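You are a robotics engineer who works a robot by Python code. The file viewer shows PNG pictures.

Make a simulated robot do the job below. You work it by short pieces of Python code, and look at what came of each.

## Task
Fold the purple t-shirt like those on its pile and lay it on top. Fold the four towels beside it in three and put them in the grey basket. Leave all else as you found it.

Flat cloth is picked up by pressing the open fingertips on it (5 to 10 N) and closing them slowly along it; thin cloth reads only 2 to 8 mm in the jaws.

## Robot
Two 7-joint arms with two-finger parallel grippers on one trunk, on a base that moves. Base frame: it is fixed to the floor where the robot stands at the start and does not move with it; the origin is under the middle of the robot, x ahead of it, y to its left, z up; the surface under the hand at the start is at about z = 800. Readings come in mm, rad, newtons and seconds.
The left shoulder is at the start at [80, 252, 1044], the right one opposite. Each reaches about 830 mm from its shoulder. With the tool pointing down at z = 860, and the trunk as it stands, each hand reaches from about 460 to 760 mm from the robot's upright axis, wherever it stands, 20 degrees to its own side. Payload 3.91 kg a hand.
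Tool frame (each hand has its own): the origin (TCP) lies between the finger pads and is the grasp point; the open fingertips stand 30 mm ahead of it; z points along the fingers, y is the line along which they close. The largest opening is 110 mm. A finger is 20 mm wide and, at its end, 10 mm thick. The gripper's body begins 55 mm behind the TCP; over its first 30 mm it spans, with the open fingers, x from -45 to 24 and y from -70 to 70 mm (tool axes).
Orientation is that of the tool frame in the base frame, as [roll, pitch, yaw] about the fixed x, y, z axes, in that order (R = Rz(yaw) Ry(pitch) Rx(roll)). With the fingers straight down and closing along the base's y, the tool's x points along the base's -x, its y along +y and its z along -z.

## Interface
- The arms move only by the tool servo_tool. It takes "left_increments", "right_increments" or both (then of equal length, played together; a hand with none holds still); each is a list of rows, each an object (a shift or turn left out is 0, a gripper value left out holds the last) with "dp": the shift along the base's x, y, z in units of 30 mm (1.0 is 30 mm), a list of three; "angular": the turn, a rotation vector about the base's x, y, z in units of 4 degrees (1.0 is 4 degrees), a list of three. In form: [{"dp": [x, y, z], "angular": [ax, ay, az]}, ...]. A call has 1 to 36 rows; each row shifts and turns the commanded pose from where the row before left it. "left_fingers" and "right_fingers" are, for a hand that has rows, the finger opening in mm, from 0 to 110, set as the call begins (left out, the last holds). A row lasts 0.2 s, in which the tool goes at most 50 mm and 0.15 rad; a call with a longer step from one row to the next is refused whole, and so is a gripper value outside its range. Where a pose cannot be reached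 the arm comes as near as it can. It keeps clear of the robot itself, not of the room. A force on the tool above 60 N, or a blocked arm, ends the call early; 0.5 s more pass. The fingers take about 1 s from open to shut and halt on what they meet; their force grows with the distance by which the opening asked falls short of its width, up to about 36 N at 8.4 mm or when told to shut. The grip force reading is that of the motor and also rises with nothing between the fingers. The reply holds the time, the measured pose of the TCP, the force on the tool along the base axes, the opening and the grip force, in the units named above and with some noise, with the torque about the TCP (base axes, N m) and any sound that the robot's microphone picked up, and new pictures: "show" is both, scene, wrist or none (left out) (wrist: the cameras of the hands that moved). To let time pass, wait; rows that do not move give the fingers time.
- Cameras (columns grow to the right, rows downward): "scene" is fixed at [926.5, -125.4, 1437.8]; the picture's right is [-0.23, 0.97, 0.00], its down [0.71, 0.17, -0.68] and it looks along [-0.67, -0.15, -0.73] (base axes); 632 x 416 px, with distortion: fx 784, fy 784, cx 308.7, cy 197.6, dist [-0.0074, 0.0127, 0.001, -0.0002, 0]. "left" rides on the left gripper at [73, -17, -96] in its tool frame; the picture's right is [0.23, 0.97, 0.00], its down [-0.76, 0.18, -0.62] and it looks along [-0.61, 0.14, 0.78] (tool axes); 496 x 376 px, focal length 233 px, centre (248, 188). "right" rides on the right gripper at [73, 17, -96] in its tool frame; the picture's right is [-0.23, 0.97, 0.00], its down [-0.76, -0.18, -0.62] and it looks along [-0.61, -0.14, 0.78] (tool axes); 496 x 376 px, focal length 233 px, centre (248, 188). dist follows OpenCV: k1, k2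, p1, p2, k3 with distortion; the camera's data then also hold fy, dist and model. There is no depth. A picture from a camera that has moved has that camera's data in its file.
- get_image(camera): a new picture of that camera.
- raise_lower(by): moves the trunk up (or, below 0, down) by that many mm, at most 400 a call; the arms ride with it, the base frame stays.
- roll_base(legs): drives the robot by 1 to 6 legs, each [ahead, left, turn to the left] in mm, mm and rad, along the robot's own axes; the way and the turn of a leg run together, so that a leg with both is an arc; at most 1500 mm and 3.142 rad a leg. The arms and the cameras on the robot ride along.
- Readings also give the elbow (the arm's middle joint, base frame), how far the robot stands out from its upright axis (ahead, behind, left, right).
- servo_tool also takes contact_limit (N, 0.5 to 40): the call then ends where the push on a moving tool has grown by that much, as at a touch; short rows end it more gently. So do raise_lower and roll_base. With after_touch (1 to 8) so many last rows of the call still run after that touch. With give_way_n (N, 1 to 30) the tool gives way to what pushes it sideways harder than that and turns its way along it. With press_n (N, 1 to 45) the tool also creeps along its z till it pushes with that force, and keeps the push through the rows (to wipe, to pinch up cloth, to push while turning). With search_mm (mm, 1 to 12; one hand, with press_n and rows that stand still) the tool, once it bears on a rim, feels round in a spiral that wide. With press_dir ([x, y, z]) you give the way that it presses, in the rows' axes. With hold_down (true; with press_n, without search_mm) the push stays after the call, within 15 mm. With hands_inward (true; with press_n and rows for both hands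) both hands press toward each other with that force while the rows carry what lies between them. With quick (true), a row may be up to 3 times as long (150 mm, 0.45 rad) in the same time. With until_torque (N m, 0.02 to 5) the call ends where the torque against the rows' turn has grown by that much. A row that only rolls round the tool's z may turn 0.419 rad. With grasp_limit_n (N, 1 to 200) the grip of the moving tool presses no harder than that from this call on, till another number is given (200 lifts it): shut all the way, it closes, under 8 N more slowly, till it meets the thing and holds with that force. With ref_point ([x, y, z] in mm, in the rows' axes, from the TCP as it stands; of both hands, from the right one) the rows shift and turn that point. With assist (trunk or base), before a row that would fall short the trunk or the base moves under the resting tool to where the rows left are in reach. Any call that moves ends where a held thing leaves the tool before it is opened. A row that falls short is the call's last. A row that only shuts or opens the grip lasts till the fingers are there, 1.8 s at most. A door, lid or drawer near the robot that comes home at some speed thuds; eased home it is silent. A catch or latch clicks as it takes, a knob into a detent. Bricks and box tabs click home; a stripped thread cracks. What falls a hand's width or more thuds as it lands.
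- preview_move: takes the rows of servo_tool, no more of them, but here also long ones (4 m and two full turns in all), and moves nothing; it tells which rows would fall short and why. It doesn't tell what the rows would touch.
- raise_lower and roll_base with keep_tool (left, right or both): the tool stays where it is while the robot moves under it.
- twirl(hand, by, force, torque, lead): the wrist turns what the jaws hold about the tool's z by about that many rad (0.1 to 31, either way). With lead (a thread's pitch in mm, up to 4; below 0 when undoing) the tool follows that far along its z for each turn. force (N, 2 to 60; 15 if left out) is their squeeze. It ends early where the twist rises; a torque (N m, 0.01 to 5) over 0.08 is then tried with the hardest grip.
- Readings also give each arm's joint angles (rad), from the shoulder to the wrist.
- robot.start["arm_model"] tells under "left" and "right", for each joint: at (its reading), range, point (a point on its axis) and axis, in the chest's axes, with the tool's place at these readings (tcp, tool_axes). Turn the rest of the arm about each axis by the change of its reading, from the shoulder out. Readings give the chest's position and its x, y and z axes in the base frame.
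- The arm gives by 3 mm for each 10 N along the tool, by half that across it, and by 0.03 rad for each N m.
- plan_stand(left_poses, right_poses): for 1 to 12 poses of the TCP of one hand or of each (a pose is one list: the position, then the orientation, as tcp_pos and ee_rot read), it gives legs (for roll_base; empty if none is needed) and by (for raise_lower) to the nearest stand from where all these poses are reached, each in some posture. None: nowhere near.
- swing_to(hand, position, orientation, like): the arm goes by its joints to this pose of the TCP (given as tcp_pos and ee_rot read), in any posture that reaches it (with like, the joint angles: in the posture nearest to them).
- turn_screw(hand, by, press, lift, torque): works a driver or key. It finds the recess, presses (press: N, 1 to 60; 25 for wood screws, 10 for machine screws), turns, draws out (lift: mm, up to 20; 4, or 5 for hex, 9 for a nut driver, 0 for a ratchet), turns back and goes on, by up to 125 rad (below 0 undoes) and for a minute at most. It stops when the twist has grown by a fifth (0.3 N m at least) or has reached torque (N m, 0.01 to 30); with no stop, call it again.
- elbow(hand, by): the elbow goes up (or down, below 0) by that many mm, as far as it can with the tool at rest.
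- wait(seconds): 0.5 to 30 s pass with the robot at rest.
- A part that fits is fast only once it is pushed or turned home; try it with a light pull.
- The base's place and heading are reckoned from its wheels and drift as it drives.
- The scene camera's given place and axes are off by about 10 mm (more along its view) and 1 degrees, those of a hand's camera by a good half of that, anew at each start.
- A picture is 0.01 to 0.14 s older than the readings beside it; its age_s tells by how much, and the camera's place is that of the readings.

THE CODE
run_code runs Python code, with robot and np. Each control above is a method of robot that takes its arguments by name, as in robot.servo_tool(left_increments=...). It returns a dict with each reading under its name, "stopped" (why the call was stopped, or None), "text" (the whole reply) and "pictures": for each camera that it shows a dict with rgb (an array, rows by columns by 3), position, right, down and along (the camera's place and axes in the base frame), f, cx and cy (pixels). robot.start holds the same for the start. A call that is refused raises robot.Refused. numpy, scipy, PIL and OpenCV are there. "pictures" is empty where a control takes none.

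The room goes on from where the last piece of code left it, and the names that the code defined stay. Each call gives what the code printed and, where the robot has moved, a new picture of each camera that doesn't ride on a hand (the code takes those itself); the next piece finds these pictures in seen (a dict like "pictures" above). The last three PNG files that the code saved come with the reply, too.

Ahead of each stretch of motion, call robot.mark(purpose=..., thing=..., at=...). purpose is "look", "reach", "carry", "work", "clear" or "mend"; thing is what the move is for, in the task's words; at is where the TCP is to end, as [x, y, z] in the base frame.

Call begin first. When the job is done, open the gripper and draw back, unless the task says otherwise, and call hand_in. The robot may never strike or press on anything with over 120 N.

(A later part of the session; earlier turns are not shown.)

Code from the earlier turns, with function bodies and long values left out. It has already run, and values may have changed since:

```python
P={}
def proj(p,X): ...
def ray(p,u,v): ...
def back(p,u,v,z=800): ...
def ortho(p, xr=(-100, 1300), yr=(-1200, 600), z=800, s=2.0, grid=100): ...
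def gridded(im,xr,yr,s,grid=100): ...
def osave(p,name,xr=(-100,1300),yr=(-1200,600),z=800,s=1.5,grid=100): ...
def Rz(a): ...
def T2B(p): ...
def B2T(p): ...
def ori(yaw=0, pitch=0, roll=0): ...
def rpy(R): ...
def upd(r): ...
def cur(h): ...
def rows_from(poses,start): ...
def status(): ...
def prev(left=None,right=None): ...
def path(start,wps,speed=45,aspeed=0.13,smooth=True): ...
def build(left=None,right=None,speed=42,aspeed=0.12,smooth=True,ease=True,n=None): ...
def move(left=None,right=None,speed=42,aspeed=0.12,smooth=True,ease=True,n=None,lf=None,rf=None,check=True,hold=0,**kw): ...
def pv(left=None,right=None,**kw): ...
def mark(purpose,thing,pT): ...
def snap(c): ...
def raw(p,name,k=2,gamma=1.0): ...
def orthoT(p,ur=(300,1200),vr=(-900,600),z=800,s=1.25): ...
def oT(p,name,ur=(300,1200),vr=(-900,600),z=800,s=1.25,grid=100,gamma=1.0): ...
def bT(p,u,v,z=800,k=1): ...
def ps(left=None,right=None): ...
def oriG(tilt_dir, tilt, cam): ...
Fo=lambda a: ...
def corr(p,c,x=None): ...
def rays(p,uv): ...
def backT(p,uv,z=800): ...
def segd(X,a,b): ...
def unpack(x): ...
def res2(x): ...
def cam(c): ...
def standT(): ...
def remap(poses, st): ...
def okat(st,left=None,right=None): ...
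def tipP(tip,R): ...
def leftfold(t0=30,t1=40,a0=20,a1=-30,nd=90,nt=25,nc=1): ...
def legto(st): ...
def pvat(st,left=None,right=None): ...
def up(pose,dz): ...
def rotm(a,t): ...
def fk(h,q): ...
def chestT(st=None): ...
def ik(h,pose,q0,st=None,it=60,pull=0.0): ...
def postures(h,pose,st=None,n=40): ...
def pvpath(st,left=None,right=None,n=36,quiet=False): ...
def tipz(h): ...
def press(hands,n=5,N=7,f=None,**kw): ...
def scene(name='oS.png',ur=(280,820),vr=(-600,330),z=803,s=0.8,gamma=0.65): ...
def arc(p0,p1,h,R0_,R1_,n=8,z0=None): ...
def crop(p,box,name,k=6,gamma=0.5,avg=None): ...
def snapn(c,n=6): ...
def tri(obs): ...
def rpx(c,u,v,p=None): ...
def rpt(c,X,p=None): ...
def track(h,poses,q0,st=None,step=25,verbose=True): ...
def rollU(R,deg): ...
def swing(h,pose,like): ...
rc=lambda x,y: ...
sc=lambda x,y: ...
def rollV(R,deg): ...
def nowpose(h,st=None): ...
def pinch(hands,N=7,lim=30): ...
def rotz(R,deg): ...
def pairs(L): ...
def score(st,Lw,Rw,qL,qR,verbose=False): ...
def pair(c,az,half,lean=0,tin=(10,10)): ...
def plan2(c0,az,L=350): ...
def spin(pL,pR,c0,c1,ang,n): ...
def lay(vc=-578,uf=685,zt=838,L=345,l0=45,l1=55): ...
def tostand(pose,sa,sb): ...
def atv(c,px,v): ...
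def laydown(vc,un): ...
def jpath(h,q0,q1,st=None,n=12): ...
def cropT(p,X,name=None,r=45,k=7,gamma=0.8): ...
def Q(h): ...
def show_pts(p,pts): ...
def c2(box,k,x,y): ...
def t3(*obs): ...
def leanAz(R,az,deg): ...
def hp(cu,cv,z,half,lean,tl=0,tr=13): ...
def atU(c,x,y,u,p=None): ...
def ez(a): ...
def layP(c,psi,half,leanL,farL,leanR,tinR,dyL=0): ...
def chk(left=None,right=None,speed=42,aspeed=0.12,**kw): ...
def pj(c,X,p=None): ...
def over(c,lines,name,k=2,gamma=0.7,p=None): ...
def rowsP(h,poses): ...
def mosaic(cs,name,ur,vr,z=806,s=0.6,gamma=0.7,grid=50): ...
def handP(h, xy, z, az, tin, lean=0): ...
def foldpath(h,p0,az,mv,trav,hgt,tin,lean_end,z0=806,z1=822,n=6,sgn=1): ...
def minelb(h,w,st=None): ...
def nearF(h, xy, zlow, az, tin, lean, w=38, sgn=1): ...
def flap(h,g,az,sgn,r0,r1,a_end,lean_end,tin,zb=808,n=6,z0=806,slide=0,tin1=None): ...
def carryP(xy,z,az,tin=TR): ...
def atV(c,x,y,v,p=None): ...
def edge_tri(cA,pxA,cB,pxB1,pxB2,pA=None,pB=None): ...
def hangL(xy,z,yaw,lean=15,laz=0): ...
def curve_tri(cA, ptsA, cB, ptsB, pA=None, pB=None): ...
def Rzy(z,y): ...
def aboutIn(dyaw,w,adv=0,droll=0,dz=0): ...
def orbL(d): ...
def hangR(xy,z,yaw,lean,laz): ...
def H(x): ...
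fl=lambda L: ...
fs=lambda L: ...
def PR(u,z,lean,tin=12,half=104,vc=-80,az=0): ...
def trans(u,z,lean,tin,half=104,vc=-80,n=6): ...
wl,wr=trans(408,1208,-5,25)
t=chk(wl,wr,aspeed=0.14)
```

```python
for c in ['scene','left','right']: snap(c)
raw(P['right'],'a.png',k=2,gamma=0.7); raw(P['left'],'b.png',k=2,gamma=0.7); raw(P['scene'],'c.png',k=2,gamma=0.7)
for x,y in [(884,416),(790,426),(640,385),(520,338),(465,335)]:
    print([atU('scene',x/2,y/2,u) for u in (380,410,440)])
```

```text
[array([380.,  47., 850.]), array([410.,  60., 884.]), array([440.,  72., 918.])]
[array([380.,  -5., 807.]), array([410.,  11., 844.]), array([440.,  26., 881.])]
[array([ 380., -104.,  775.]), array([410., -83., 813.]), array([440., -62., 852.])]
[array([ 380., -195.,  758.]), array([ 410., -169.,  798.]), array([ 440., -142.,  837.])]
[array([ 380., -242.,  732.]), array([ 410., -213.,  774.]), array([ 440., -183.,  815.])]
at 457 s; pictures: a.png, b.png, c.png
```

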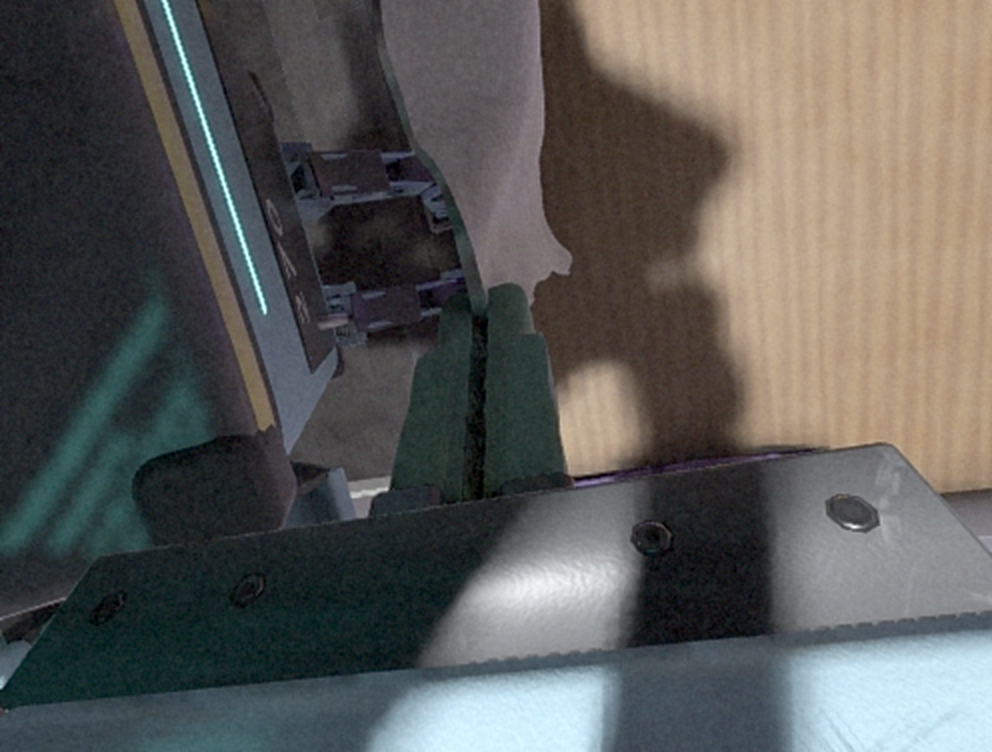

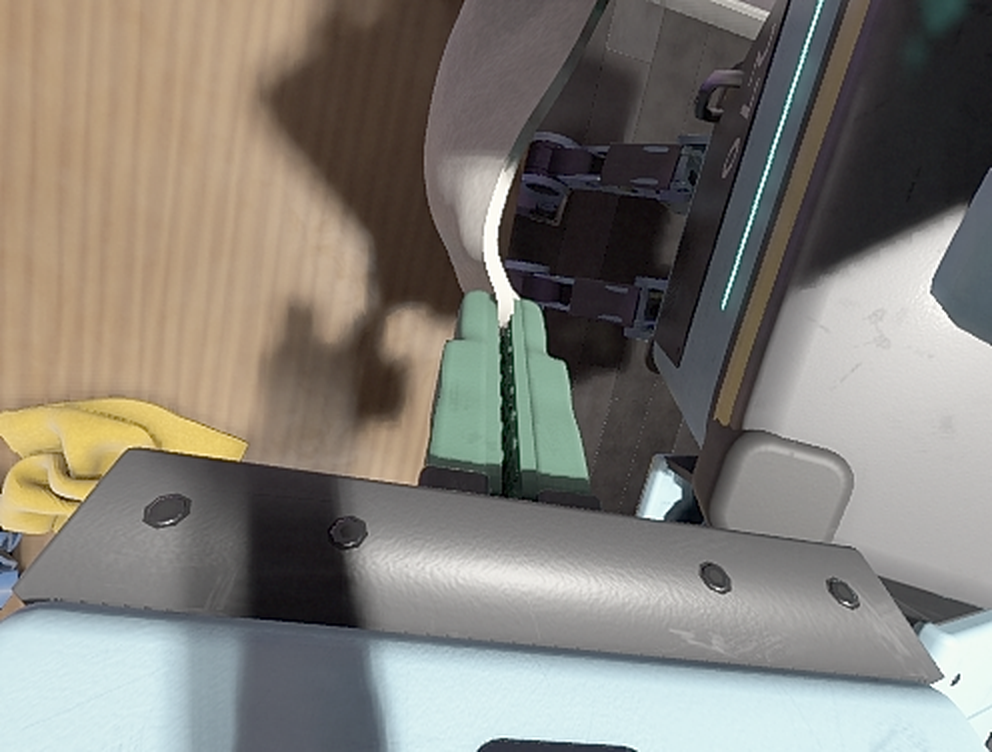

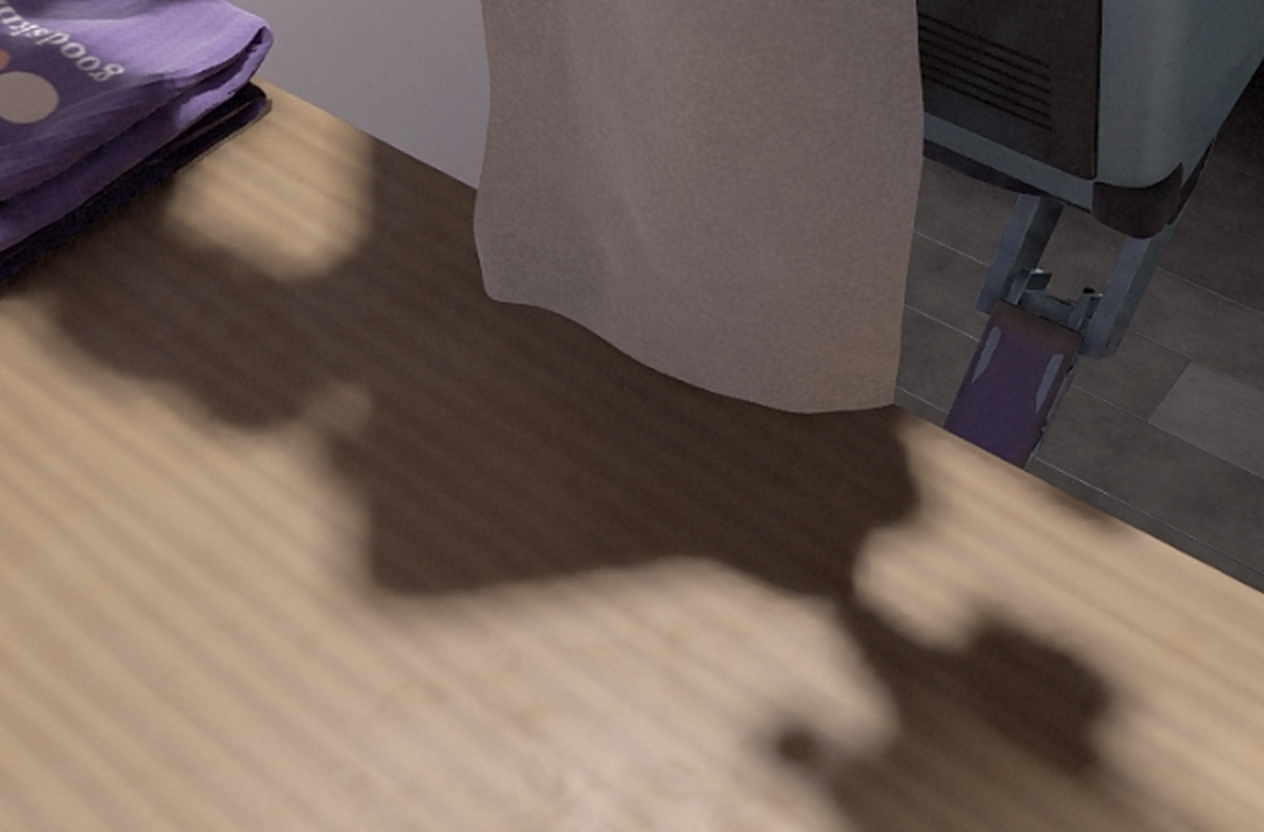

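```python
L,R_=PR(424,1200,-8,16,111)
print(chk([L],[R_],n=4)[:200])
r=move([L],[R_],n=4,hold=3); status()
for c in ['scene','left','right']: snap(c)
raw(P['right'],'a.png',k=1.5,gamma=0.7); raw(P['left'],'b.png',k=1.5,gamma=0.7); raw(P['scene'],'c.png',k=2,gamma=0.7)
```

```text
every row is in reach
t 458.4 stopped None base [74.6, -119.2, -0.41] trunk [-406.0, 109.0] out [410.0, 290.0, 510.0, 520.0]
left T [ 428.6   38.8 1228.9] F [ 0.1  0.1 -0.2] w 2.2 g 36.0 q [2.32, 0.635, -0.988, 2.019, -0.838, 1.813, 0.12] elb [ 443.  348. 1241.]
right T [ 428.1 -198.8 1228.6] F [-0.7  0.4 -0.1] w 2.4 g 35.8 q [2.466, 0.695, -1.168, 2.026, -0.784, 1.702, 0.033] elb [ 421. -526. 1270.]
at 458 s; pictures: scene, a.png, b.png, c.png
```

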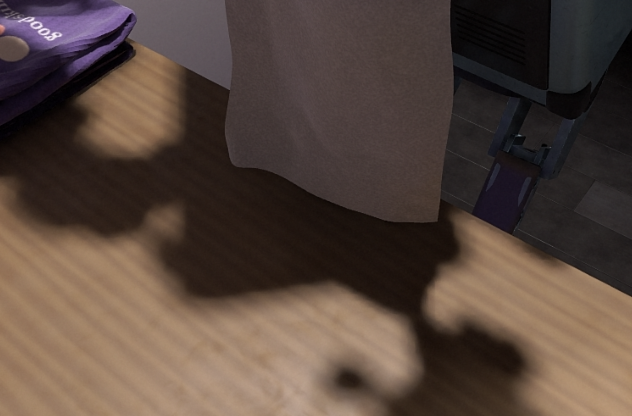

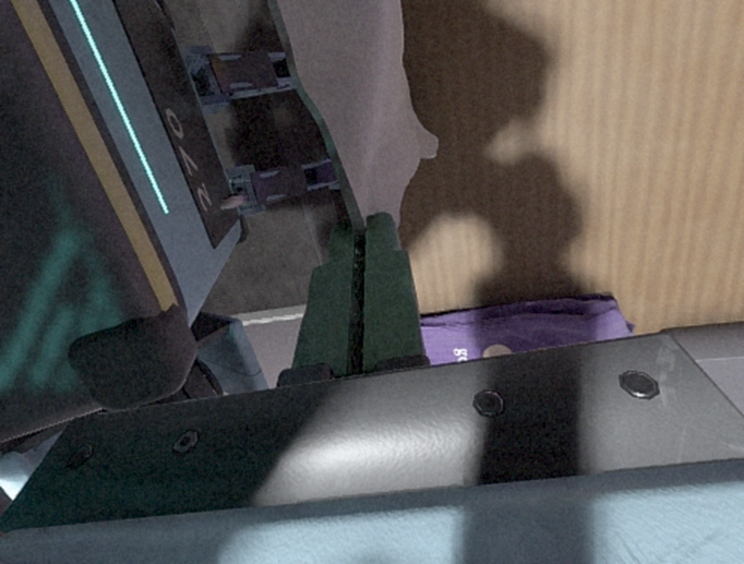

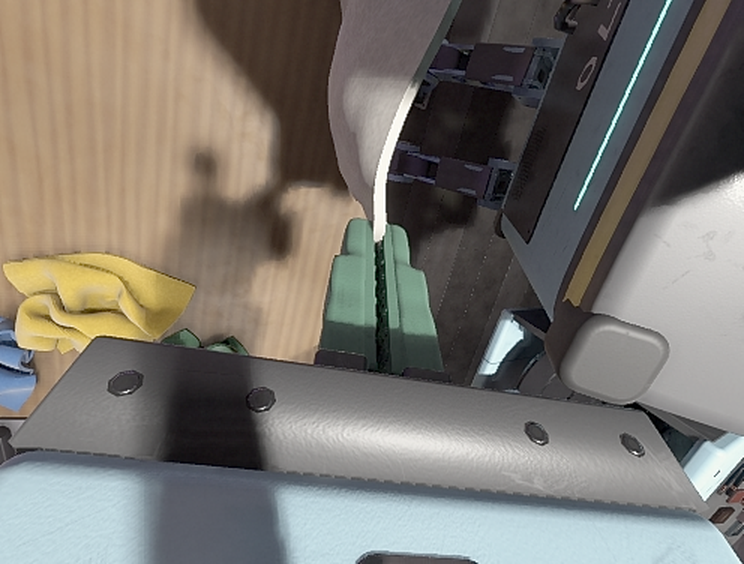

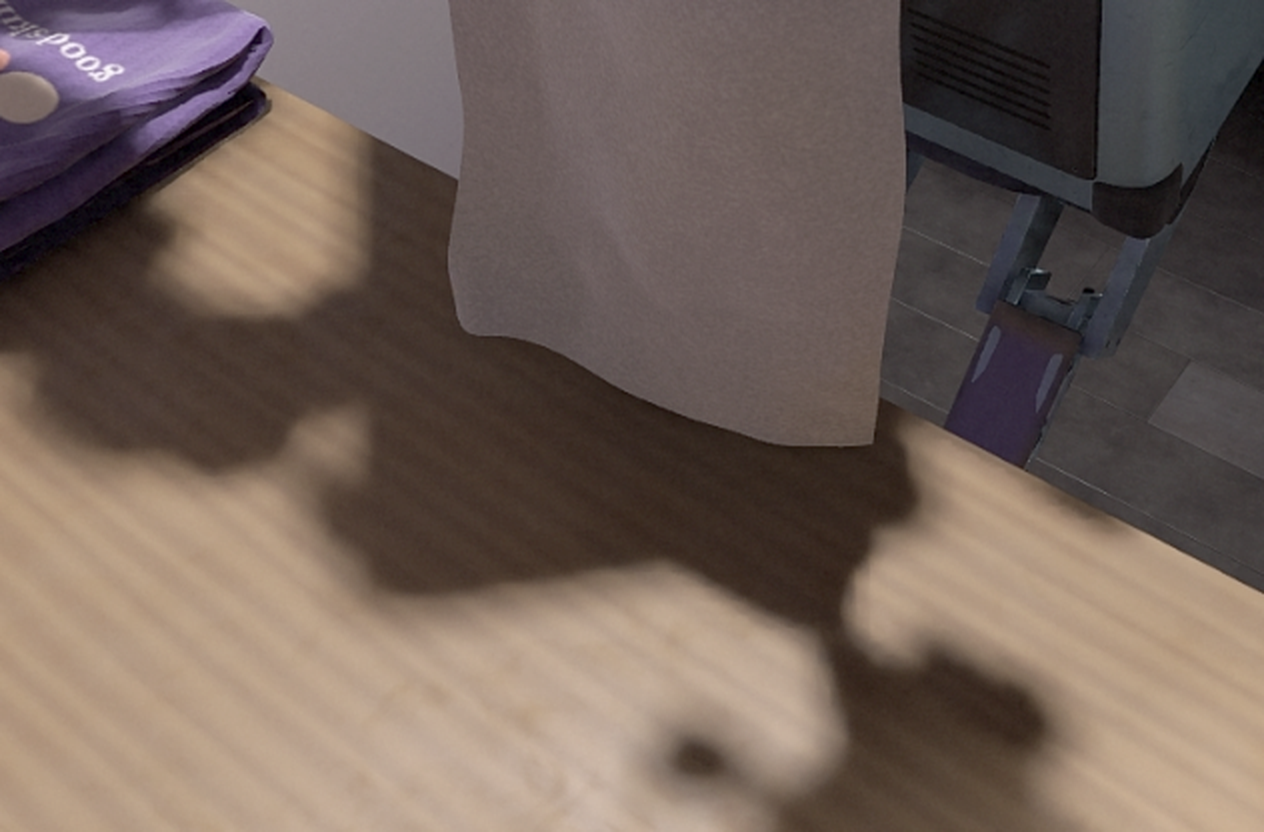

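```python
def layrows(u0,z0,steps,lean0,lean1,tin0,tin1,h0,h1,vc=-80):
    u,z=u0,z0; L=[];R=[]; n=len(steps)
    for k,(du,dz) in enumerate(steps):
        u+=du; z+=dz; s=(k+1)/n; s2=max(0,(k-1)/(n-2))
        a,b=PR(u,z,lean0+(lean1-lean0)*s2,tin0+(tin1-tin0)*s,h0+(h1-h0)*min(1,3*s),vc); L.append(a); R.append(b)
    return dict(left_increments=rowsP('left',L),right_increments=rowsP('right',R))
STEPS=[(65,-5),(72,-30),(62,-60),(50,-65),(40,-58),(27,-45),(14,-27),(4,-10)]
rows=layrows(424,1200,STEPS,-8,14,16,12,111,114)
print(robot.preview_move(**rows)['text'][:300])
mark('work','white towel',[750,-80,930])
r=upd(robot.servo_tool(**rows,quick=True)); status()
for c in ['scene','left','right']: snap(c)
raw(P['right'],'a.png',k=1.5,gamma=0.7); raw(P['left'],'b.png',k=1.5,gamma=0.7); mosaic(['scene'],'c.png',(330,850),(-300,150),z=806,s=2)
```

```text
every row is in reach
t 462.1 stopped None base [74.6, -119.2, -0.41] trunk [-406.0, 109.0] out [680.0, 290.0, 450.0, 450.0]
left T [750.6  40.2 928.3] F [ 0.   0.  -0.1] w 2.2 g 35.8 q [1.936, 0.475, -1.517, 1.353, -1.705, 1.248, -0.721] elb [ 486.  296. 1113.]
right T [ 750.8 -200.4  928.9] F [-0.5  0.4  0.1] w 2.4 g 36.0 q [1.957, 0.473, -1.548, 1.353, -1.682, 1.232, -0.71] elb [ 488. -458. 1119.]
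Traceback (most recent call last):
  File "code215", line 13, in <module>
    raw(P['right'],'a.png',k=1.5,gamma=0.7); raw(P['left'],'b.png',k=1.5,gamma=0.7); mosaic(['scene'],'c.png',(330,850),(-300,150),z=806,s=2)
                                                                                     ~~~~~~^^^^^^^^^^^^^^^^^^^^^^^^^^^^^^^^^^^^^^^^^^^^^^^^^^
  File "code125", line 4, in mosaic
    A=[orthoT(c,ur,vr,z,s) for c in cs]
       ~~~~~~^^^^^^^^^^^^^
  File "code5", line 63, in orthoT
    u,v,d=proj(p,X); u[d<=1]=-1
          ~~~~^^^^^
  File "code2", line 6, in proj
    X=np.asarray(X,float); d=X-p['position']
                               ~^^^^^^^^^^^^
TypeError: string indices must be integers, not 'str'
at 462 s; pictures: scene, a.png, b.png
```

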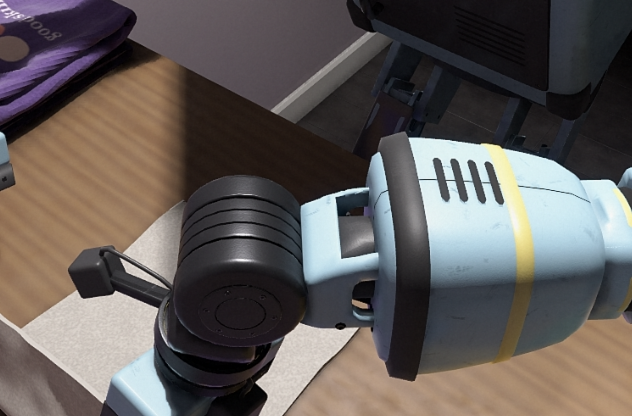

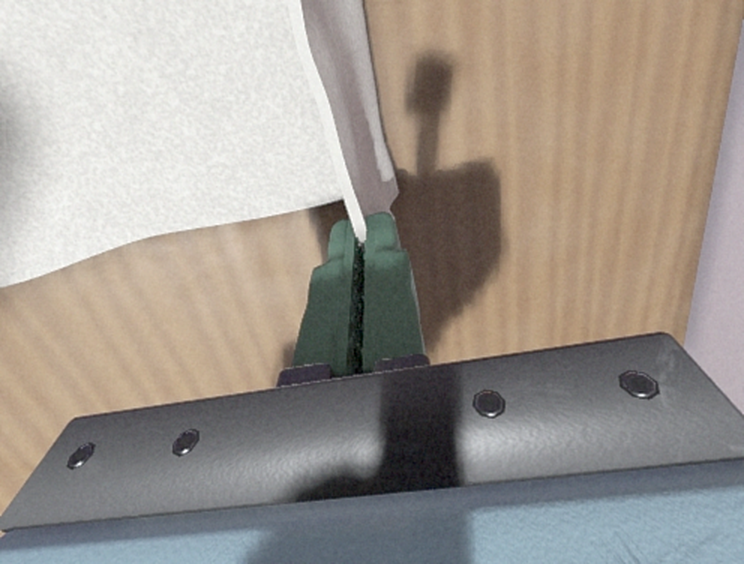

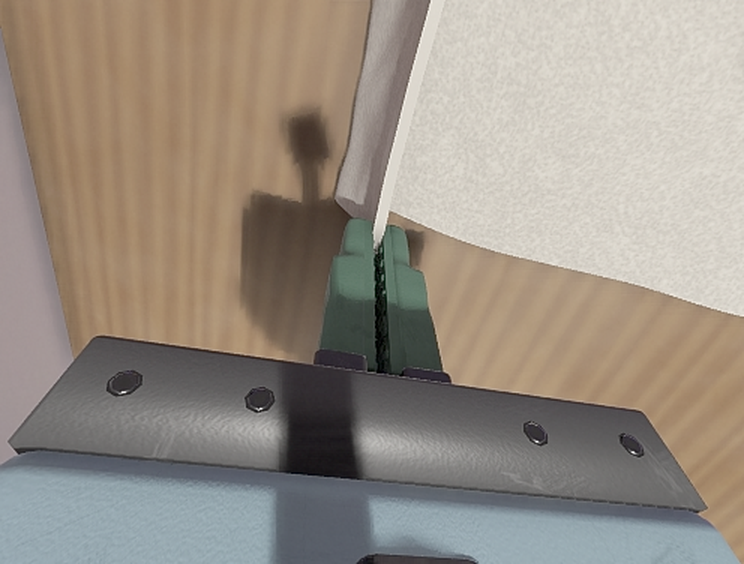

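```python
mosaic([cam('scene'),cam('left'),cam('right')],'c.png',(380,860),(-280,120),z=806,s=0.8)
crop(P['scene'],(120,150,420,416),'a.png',k=3.5,gamma=0.6)
for x,y in [(185,201),(160,215),(22,325),(360,330),(283,414)]: print(bT(cam('scene'),x,y,806))
```

```text
[ 512.56862567 -198.45219466  806.        ]
[ 543.91242166 -205.59228302  806.        ]
[ 724.4060647  -210.52258092  806.        ]
[533.65651004  47.89758097 806.        ]
[646.0599168   43.65852167 806.        ]
at 462 s; pictures: c.png, a.png
```

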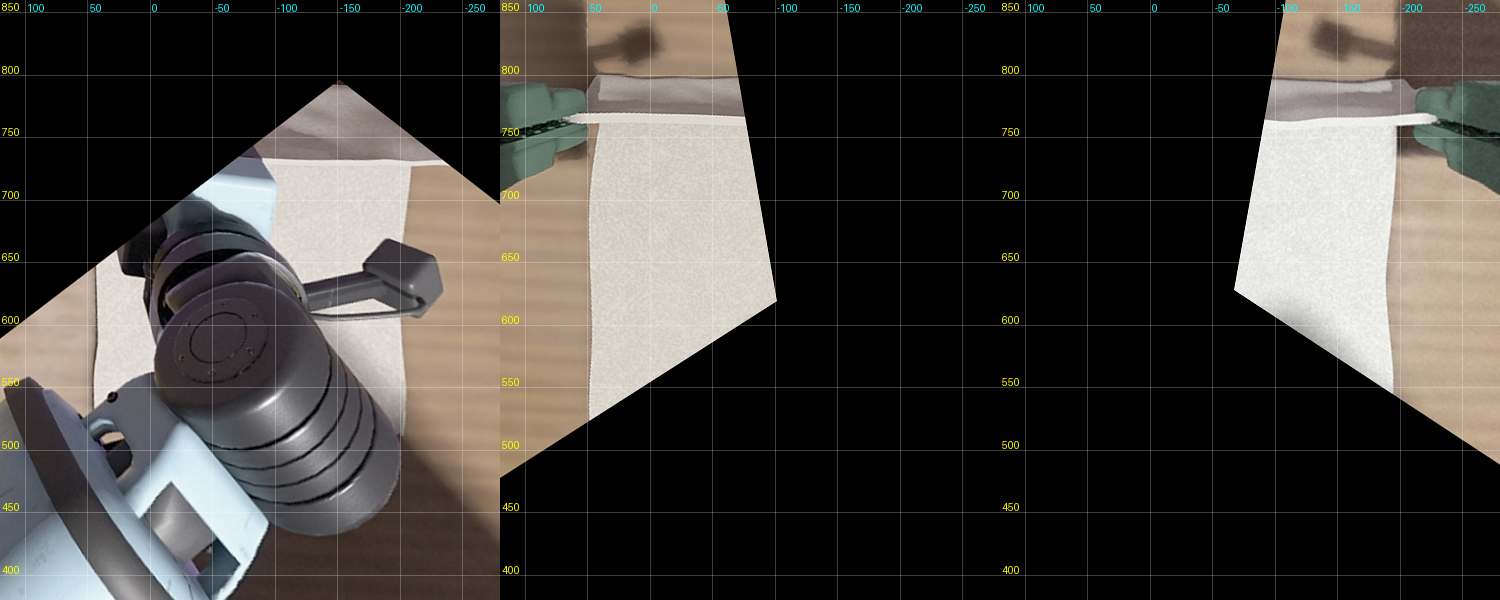

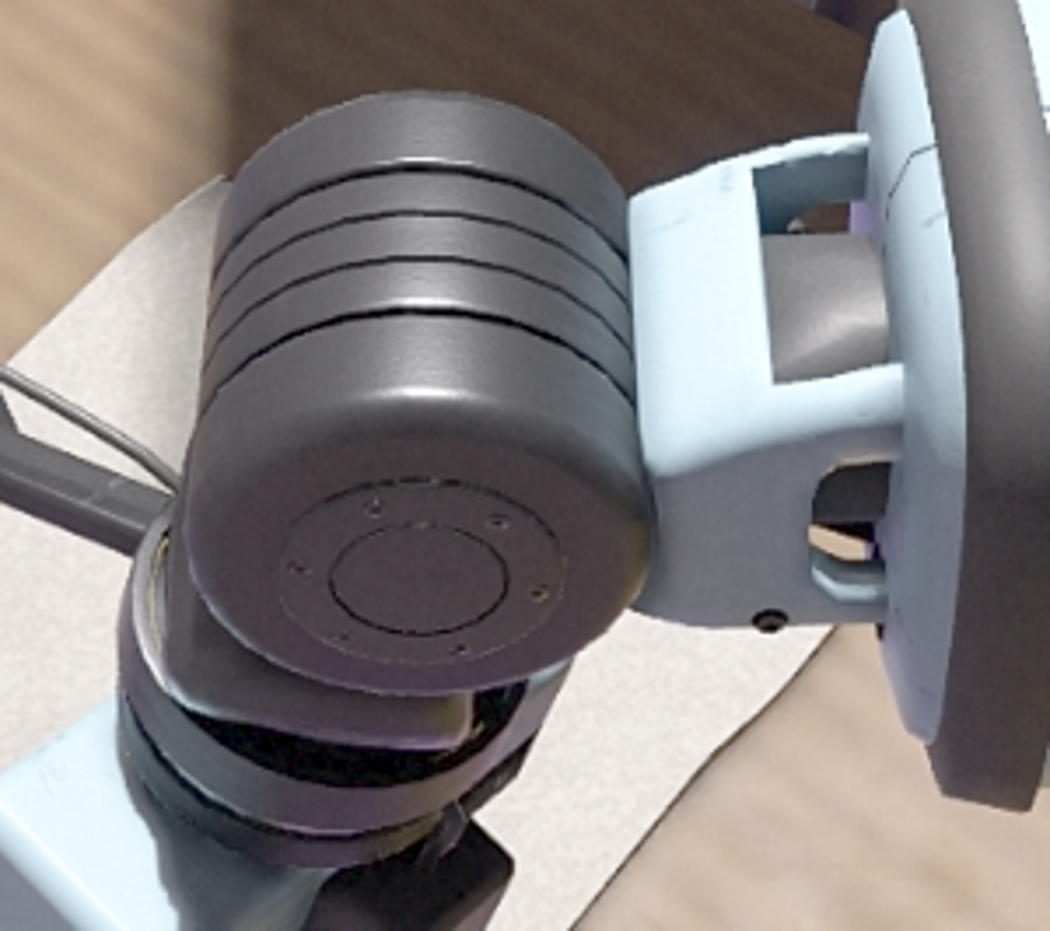

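```python
W=[PR(732,896,22,12,113),PR(702,880,31,12,113),PR(680,852,38,12,113),PR(668,825,43,12,113)]
mark('work','white towel',[648,-80,847])
r=move([a for a,b in W],[b for a,b in W],speed=26,hold=1); status()
for c in ['scene','left','right']: snap(c)
mosaic([cam('scene'),cam('left'),cam('right')],'c.png',(450,860),(-280,120),z=810,s=0.8)
raw(P['right'],'a.png',k=1.5,gamma=0.7); raw(P['left'],'b.png',k=1.5,gamma=0.7)
```

```text
t 464.2 stopped None base [74.6, -119.2, -0.41] trunk [-406.0, 109.0] out [560.0, 290.0, 520.0, 520.0]
left T [647.7  39.4 846.2] F [0.1 0.  0.2] w 2.2 g 36.2 q [1.693, 0.717, -1.688, 2.026, -2.707, 1.08, -0.028] elb [ 432.  367. 1050.]
right T [ 647.6 -199.6  846.1] F [-0.6 -0.2 -0.1] w 2.4 g 36.1 q [1.717, 0.709, -1.719, 2.03, -2.716, 1.084, 0.007] elb [ 437. -528. 1055.]
at 464 s; pictures: scene, c.png, a.png, b.png
```

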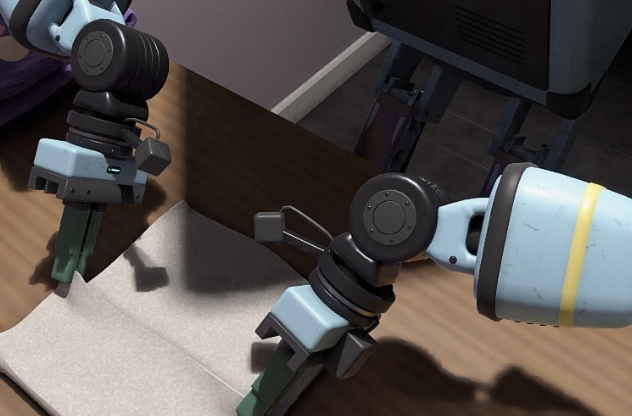

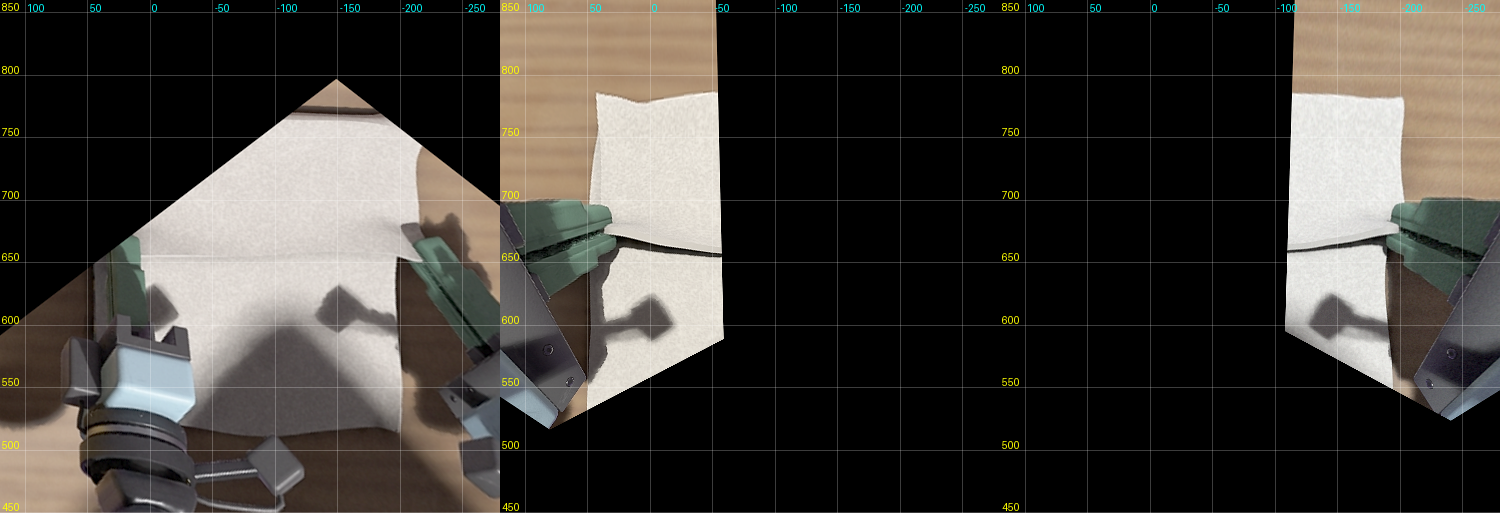

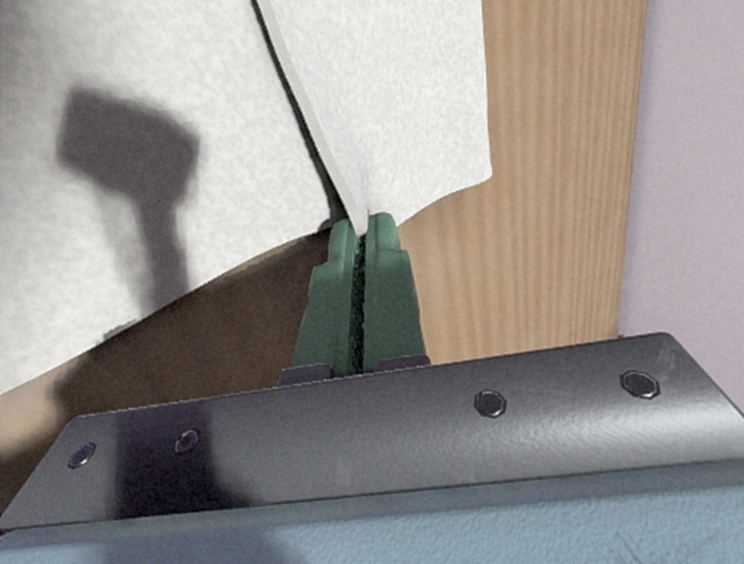

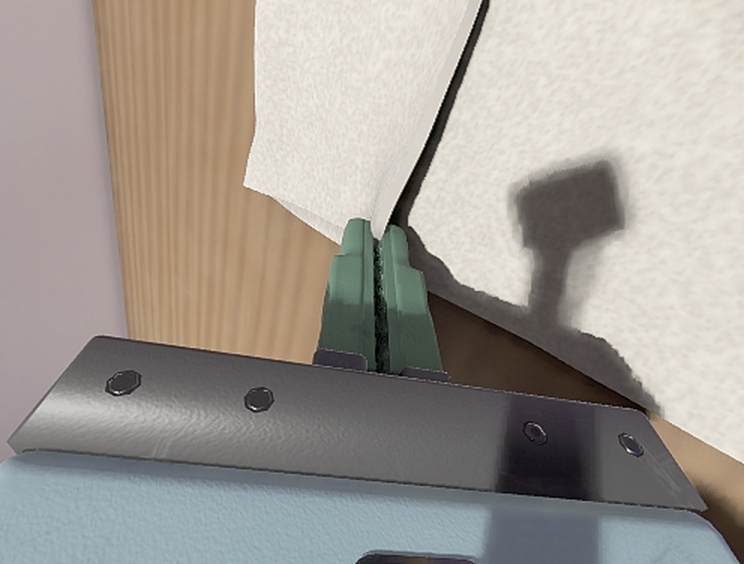

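```python
def fold2(ue,uf2,vc=-77,half=97,lean_end=46,a_end=135,r0=108,r1=112,tin=12,n=6,lean0=0):
    g=ue+29
    out=[]
    for h,sg in (('left',1),('right',-1)):
        out.append(flap(h,[g,vc+sg*half],0,1,r0,r1,a_end,lean_end,tin,zb=812,n=n))
    return out
for ub in (215,235,255):
    st=(ub,-80,0)
    Lp,Rp=PR(542,806,0,12,97,-77); Le,Re=PR(745,880,-46,12,97,-77); Lf,Rf=PR(790,850,-46,12,97,-77)
    print(ub); _=track('left',[PR(542,880,0,12,97)[0],Lp,Le,Lf],[1.7,0.7,-1.5,2.0,-1.7,1.3,0],st)
```

```text
215
  [ 1.8   0.74 -1.52  2.4  -1.78  1.42  0.08] err 0 elb [ 536.  371. 1083.] wr [ 542.   63. 1095.]
  [ 1.66  0.74 -1.63  2.33 -1.99  1.32  0.03] err 0 elb [ 523.  373. 1045.] wr [ 542.   66. 1021.]
  [ 1.91 -0.03 -2.    0.32 -0.71  2.01 -1.11] err 0 elb [ 605.  134. 1092.] wr [ 900.   66. 1030.]
  [ 2.01  0.01 -2.36  0.52 -0.33  1.81 -1.14] err 56 elb [ 609.  154. 1115.] wr [ 891.   69. 1020.]
235
  [ 1.79  0.73 -1.52  2.46 -1.8   1.43  0.14] err 0 elb [ 556.  371. 1081.] wr [ 542.   63. 1095.]
  [ 1.65  0.74 -1.65  2.39 -2.03  1.34  0.09] err 0 elb [ 541.  374. 1042.] wr [ 542.   66. 1021.]
  [ 1.83  0.16 -1.52  0.69 -1.09  1.98 -0.86] err 0 elb [ 623.  195. 1077.] wr [ 900.   66. 1029.]
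  [ 1.99  0.02 -2.3   0.51 -0.41  1.82 -1.13] err 37 elb [ 629.  155. 1109.] wr [ 910.   68. 1014.]
255
  [ 1.79  0.72 -1.54  2.51 -1.82  1.44  0.21] err 2 elb [ 578.  368. 1080.] wr [ 544.   62. 1095.]
  [ 1.64  0.74 -1.68  2.44 -2.07  1.35  0.15] err 0 elb [ 560.  373. 1039.] wr [ 542.   66. 1021.]
  [ 1.82  0.25 -1.52  0.9  -1.05  1.92 -0.76] err 0 elb [ 639.  225. 1074.] wr [ 900.   66. 1030.]
  [ 1.82 -0.13 -1.86  0.08 -0.91  2.01 -1.22] err 20 elb [ 634.   99. 1066.] wr [ 935.   67. 1005.]
at 464 s; pictures: none, as the robot has not moved
```

```python
mark('clear','white towel',[640,-80,870])
a,b=PR(666,827,43,12,113)
r=move([a],[b],n=1,lf=14,rf=14,hold=1)
mark('reach','white towel',[542,-77,900])
W=[PR(648,848,42,12,114),PR(600,880,25,12,105,-78),PR(545,872,0,12,97,-77)]
r=move([a for a,b in W][:1],[b for a,b in W][:1],n=1,ease=False) if False else None
r=move([a for a,b in W],[b for a,b in W],speed=40,aspeed=0.14)
r=upd(robot.roll_base(legs=[legto((243,-80,0))],keep_tool='both')); status(); print(standT())
for c in ['scene','left','right']: snap(c)
mosaic([cam('scene'),cam('left'),cam('right')],'c.png',(450,860),(-280,120),z=808,s=0.8)
```

```text
t 470.1 stopped None base [188.7, -170.5, -0.405] trunk [-407.0, 108.0] out [400.0, 290.0, 520.0, 510.0]
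left T [545.   27.7 900.6] F [0.  0.  0.1] w 14.1 g 0.0 q [1.819, 0.747, -1.597, 2.473, -1.829, 1.381, 0.154] elb [ 562.  375. 1088.]
right T [ 546.  -179.9  901.5] F [-0.6  0.4  0.2] w 14.4 g 0.1 q [1.859, 0.714, -1.635, 2.461, -1.824, 1.349, 0.188] elb [ 574. -528. 1097.]
(np.float64(241.03595228822738), np.float64(-81.1147933764697), np.float64(0.295209297201659))
at 470 s; pictures: scene, c.png
```

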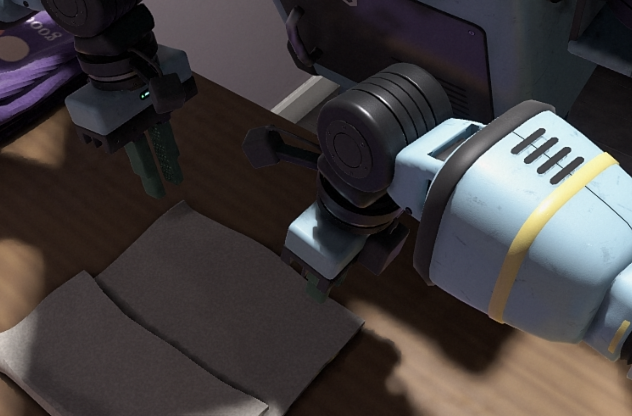

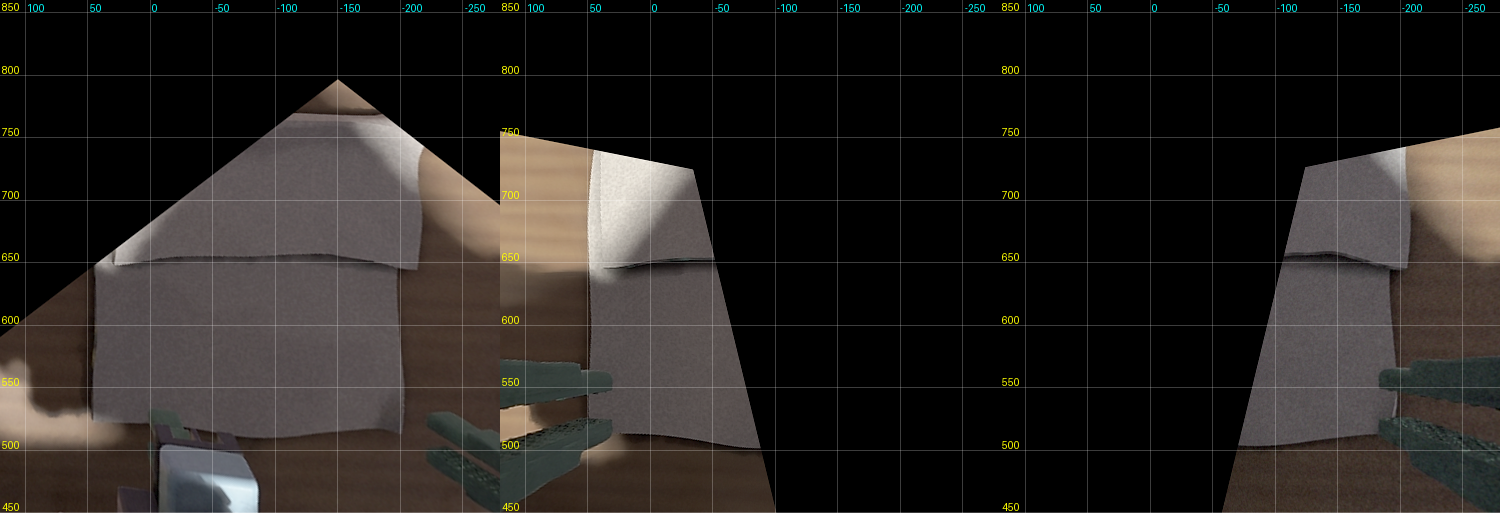

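```python
mark('reach','white towel',[542,-75,838])
r=move([handP('left',[543,23],810,0,10)],[handP('right',[542,-172],810,0,10)],speed=24,lf=38,rf=38)
mark('work','white towel',[542,-75,835])
r=pinch(['left','right'],N=8); status()
for c in ['scene','left','right']: snap(c)
mosaic([cam('scene'),cam('left'),cam('right')],'c.png',(450,860),(-280,120),z=808,s=0.8)
```

```text
press None [('left', array([543. ,  23.5, 807. ]), array([-0.5,  0.6,  8.3]), 38.2, 0.1), ('right', array([ 541.8, -171.7,  806. ]), array([-0.3, -0. ,  8.8]), 37.2, 0.0)]
press None [('left', array([543.8,  22.8, 807.2]), array([ 1.7, -0.2,  7.9]), 4.2, 36.1), ('right', array([ 542. , -171.6,  805.8]), array([-0.1, -0. ,  8.3]), 4.1, 36.2)]
t 474.9 stopped None base [188.8, -170.6, -0.405] trunk [-407.0, 108.0] out [400.0, 290.0, 520.0, 500.0]
left T [543.6  28.1 836.7] F [ 1.7 -0.2  7.9] w 4.2 g 36.1 q [1.686, 0.721, -1.7, 2.402, -2.035, 1.353, 0.138] elb [ 556.  368. 1050.]
right T [ 541.9 -176.8  835.4] F [-0.1 -0.   8.3] w 4.1 g 36.2 q [1.723, 0.667, -1.742, 2.388, -2.033, 1.337, 0.197] elb [ 573. -515. 1055.]
at 475 s; pictures: scene, c.png
```

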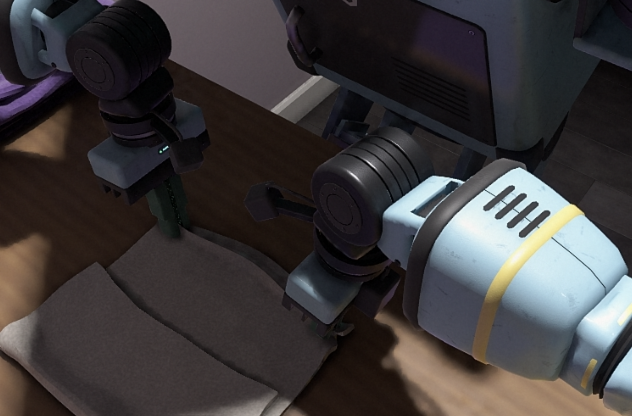

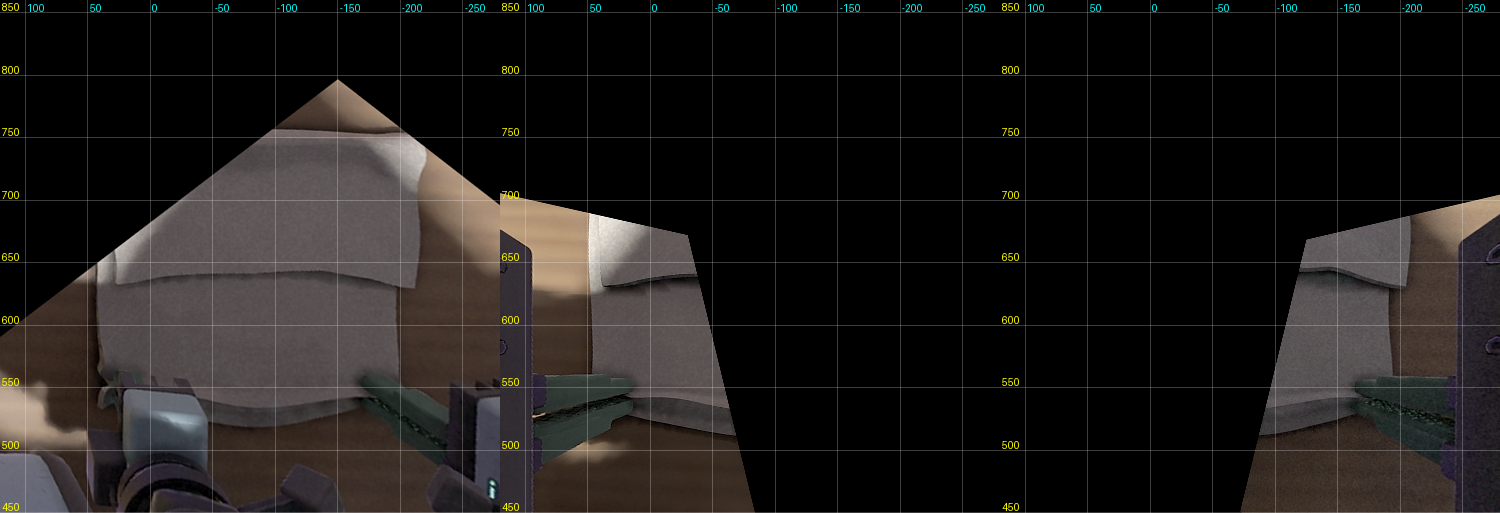

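```python
wl=flap('left',[543,23],0,1,88,88,135,47,10,zb=812); wr=flap('right',[542,-172],0,1,89,88,135,47,10,zb=812)
for k in range(6):
    wl[k]=(wl[k][0]+[0,-3*(k+1)/6,0],wl[k][1]); wr[k]=(wr[k][0]+[0,-5*(k+1)/6,0],wr[k][1])
mark('work','white towel',[715,-77,895])
r=move(wl,wr,speed=30,aspeed=0.12,hold=1); status(); print(tipz('left'),tipz('right'))
for c in ['scene','left','right']: snap(c)
mosaic([cam('scene'),cam('left'),cam('right')],'c.png',(550,860),(-280,120),z=812,s=0.8)
raw(P['right'],'a.png',k=1.5,gamma=0.6); raw(P['left'],'b.png',k=1.5,gamma=0.6)
```

```text
t 477.5 stopped None base [188.8, -170.6, -0.405] trunk [-407.0, 108.0] out [670.0, 290.0, 410.0, 410.0]
left T [714.3  24.9 892. ] F [ 0.  -2.1  0.4] w 3.6 g 36.1 q [1.763, 0.34, -1.499, 1.134, -1.056, 1.873, -0.632] elb [ 616.  255. 1062.]
right T [ 715.  -182.   892.6] F [-1.   3.4  0.2] w 3.9 g 35.7 q [1.785, 0.342, -1.539, 1.14, -1.023, 1.843, -0.634] elb [ 621. -416. 1068.]
[692.672965    19.56838528 871.92220412] [ 693.35740366 -176.61556325  872.50528494]
at 477 s; pictures: scene, c.png, a.png, b.png
```

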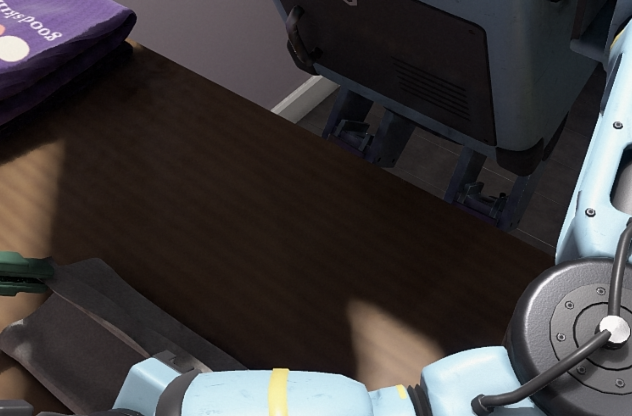

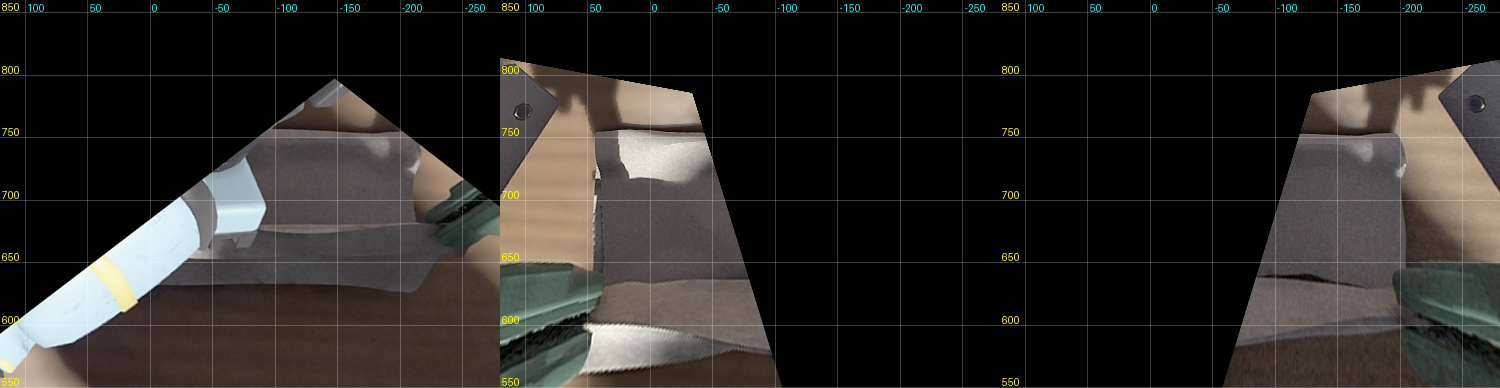

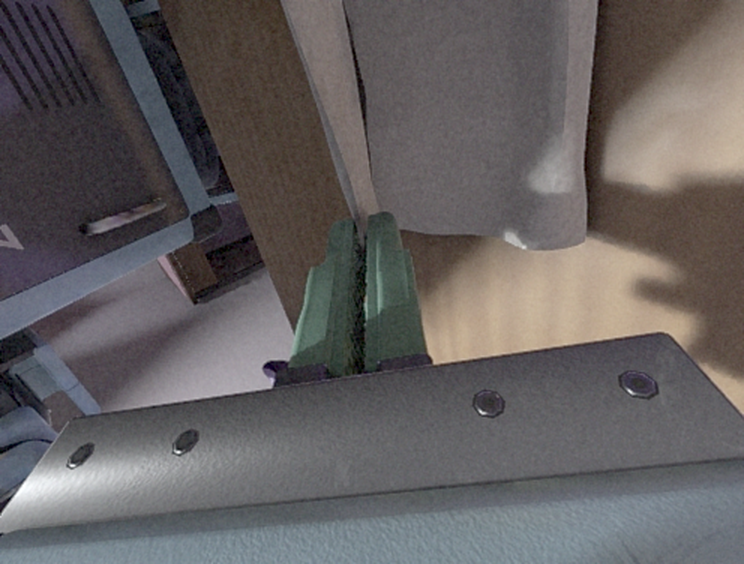

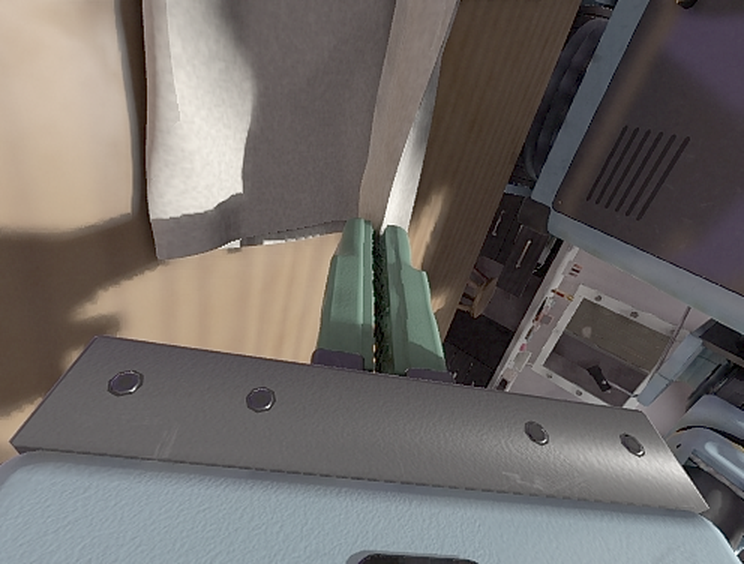

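```python
mark('clear','white towel',[775,-77,905])
wl=[handP('left',[700,19],872,0,10,-47),handP('left',[730,19],872,0,10,-45),handP('left',[762,19],880,0,10,-38)]
wr=[handP('right',[700,-176],872,0,10,-47),handP('right',[730,-176],872,0,10,-45),handP('right',[762,-176],880,0,10,-38)]
rows=dict(left_increments=rowsP('left',[handP('left',[694,19],872,0,10,-47)]+wl),right_increments=rowsP('right',[handP('right',[694,-176],872,0,10,-47)]+wr))
print(robot.preview_move(**rows)['text'][:300])
r=upd(robot.servo_tool(**rows,left_fingers=16,right_fingers=16)); status()
for c in ['scene','left','right']: snap(c)
mosaic([cam('scene'),cam('left'),cam('right')],'c.png',(550,860),(-280,120),z=818,s=0.8)
raw(P['right'],'a.png',k=1.5,gamma=0.6); raw(P['left'],'b.png',k=1.5,gamma=0.6)
```

```text
every row is in reach
t 479.0 stopped None base [188.9, -170.6, -0.405] trunk [-407.0, 108.0] out [720.0, 290.0, 360.0, 360.0]
left T [780.2  25.4 902.9] F [0.1 0.2 0.1] w 15.5 g 0.0 q [1.88, 0.209, -1.595, 0.836, -1.098, 1.861, -0.84] elb [ 632.  212. 1094.]
right T [ 779.8 -181.9  902.8] F [-0.5  0.7  0.2] w 16.0 g 0.0 q [1.861, 0.216, -1.548, 0.855, -1.134, 1.864, -0.813] elb [ 634. -374. 1089.]
at 479 s; pictures: scene, c.png, a.png, b.png
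```

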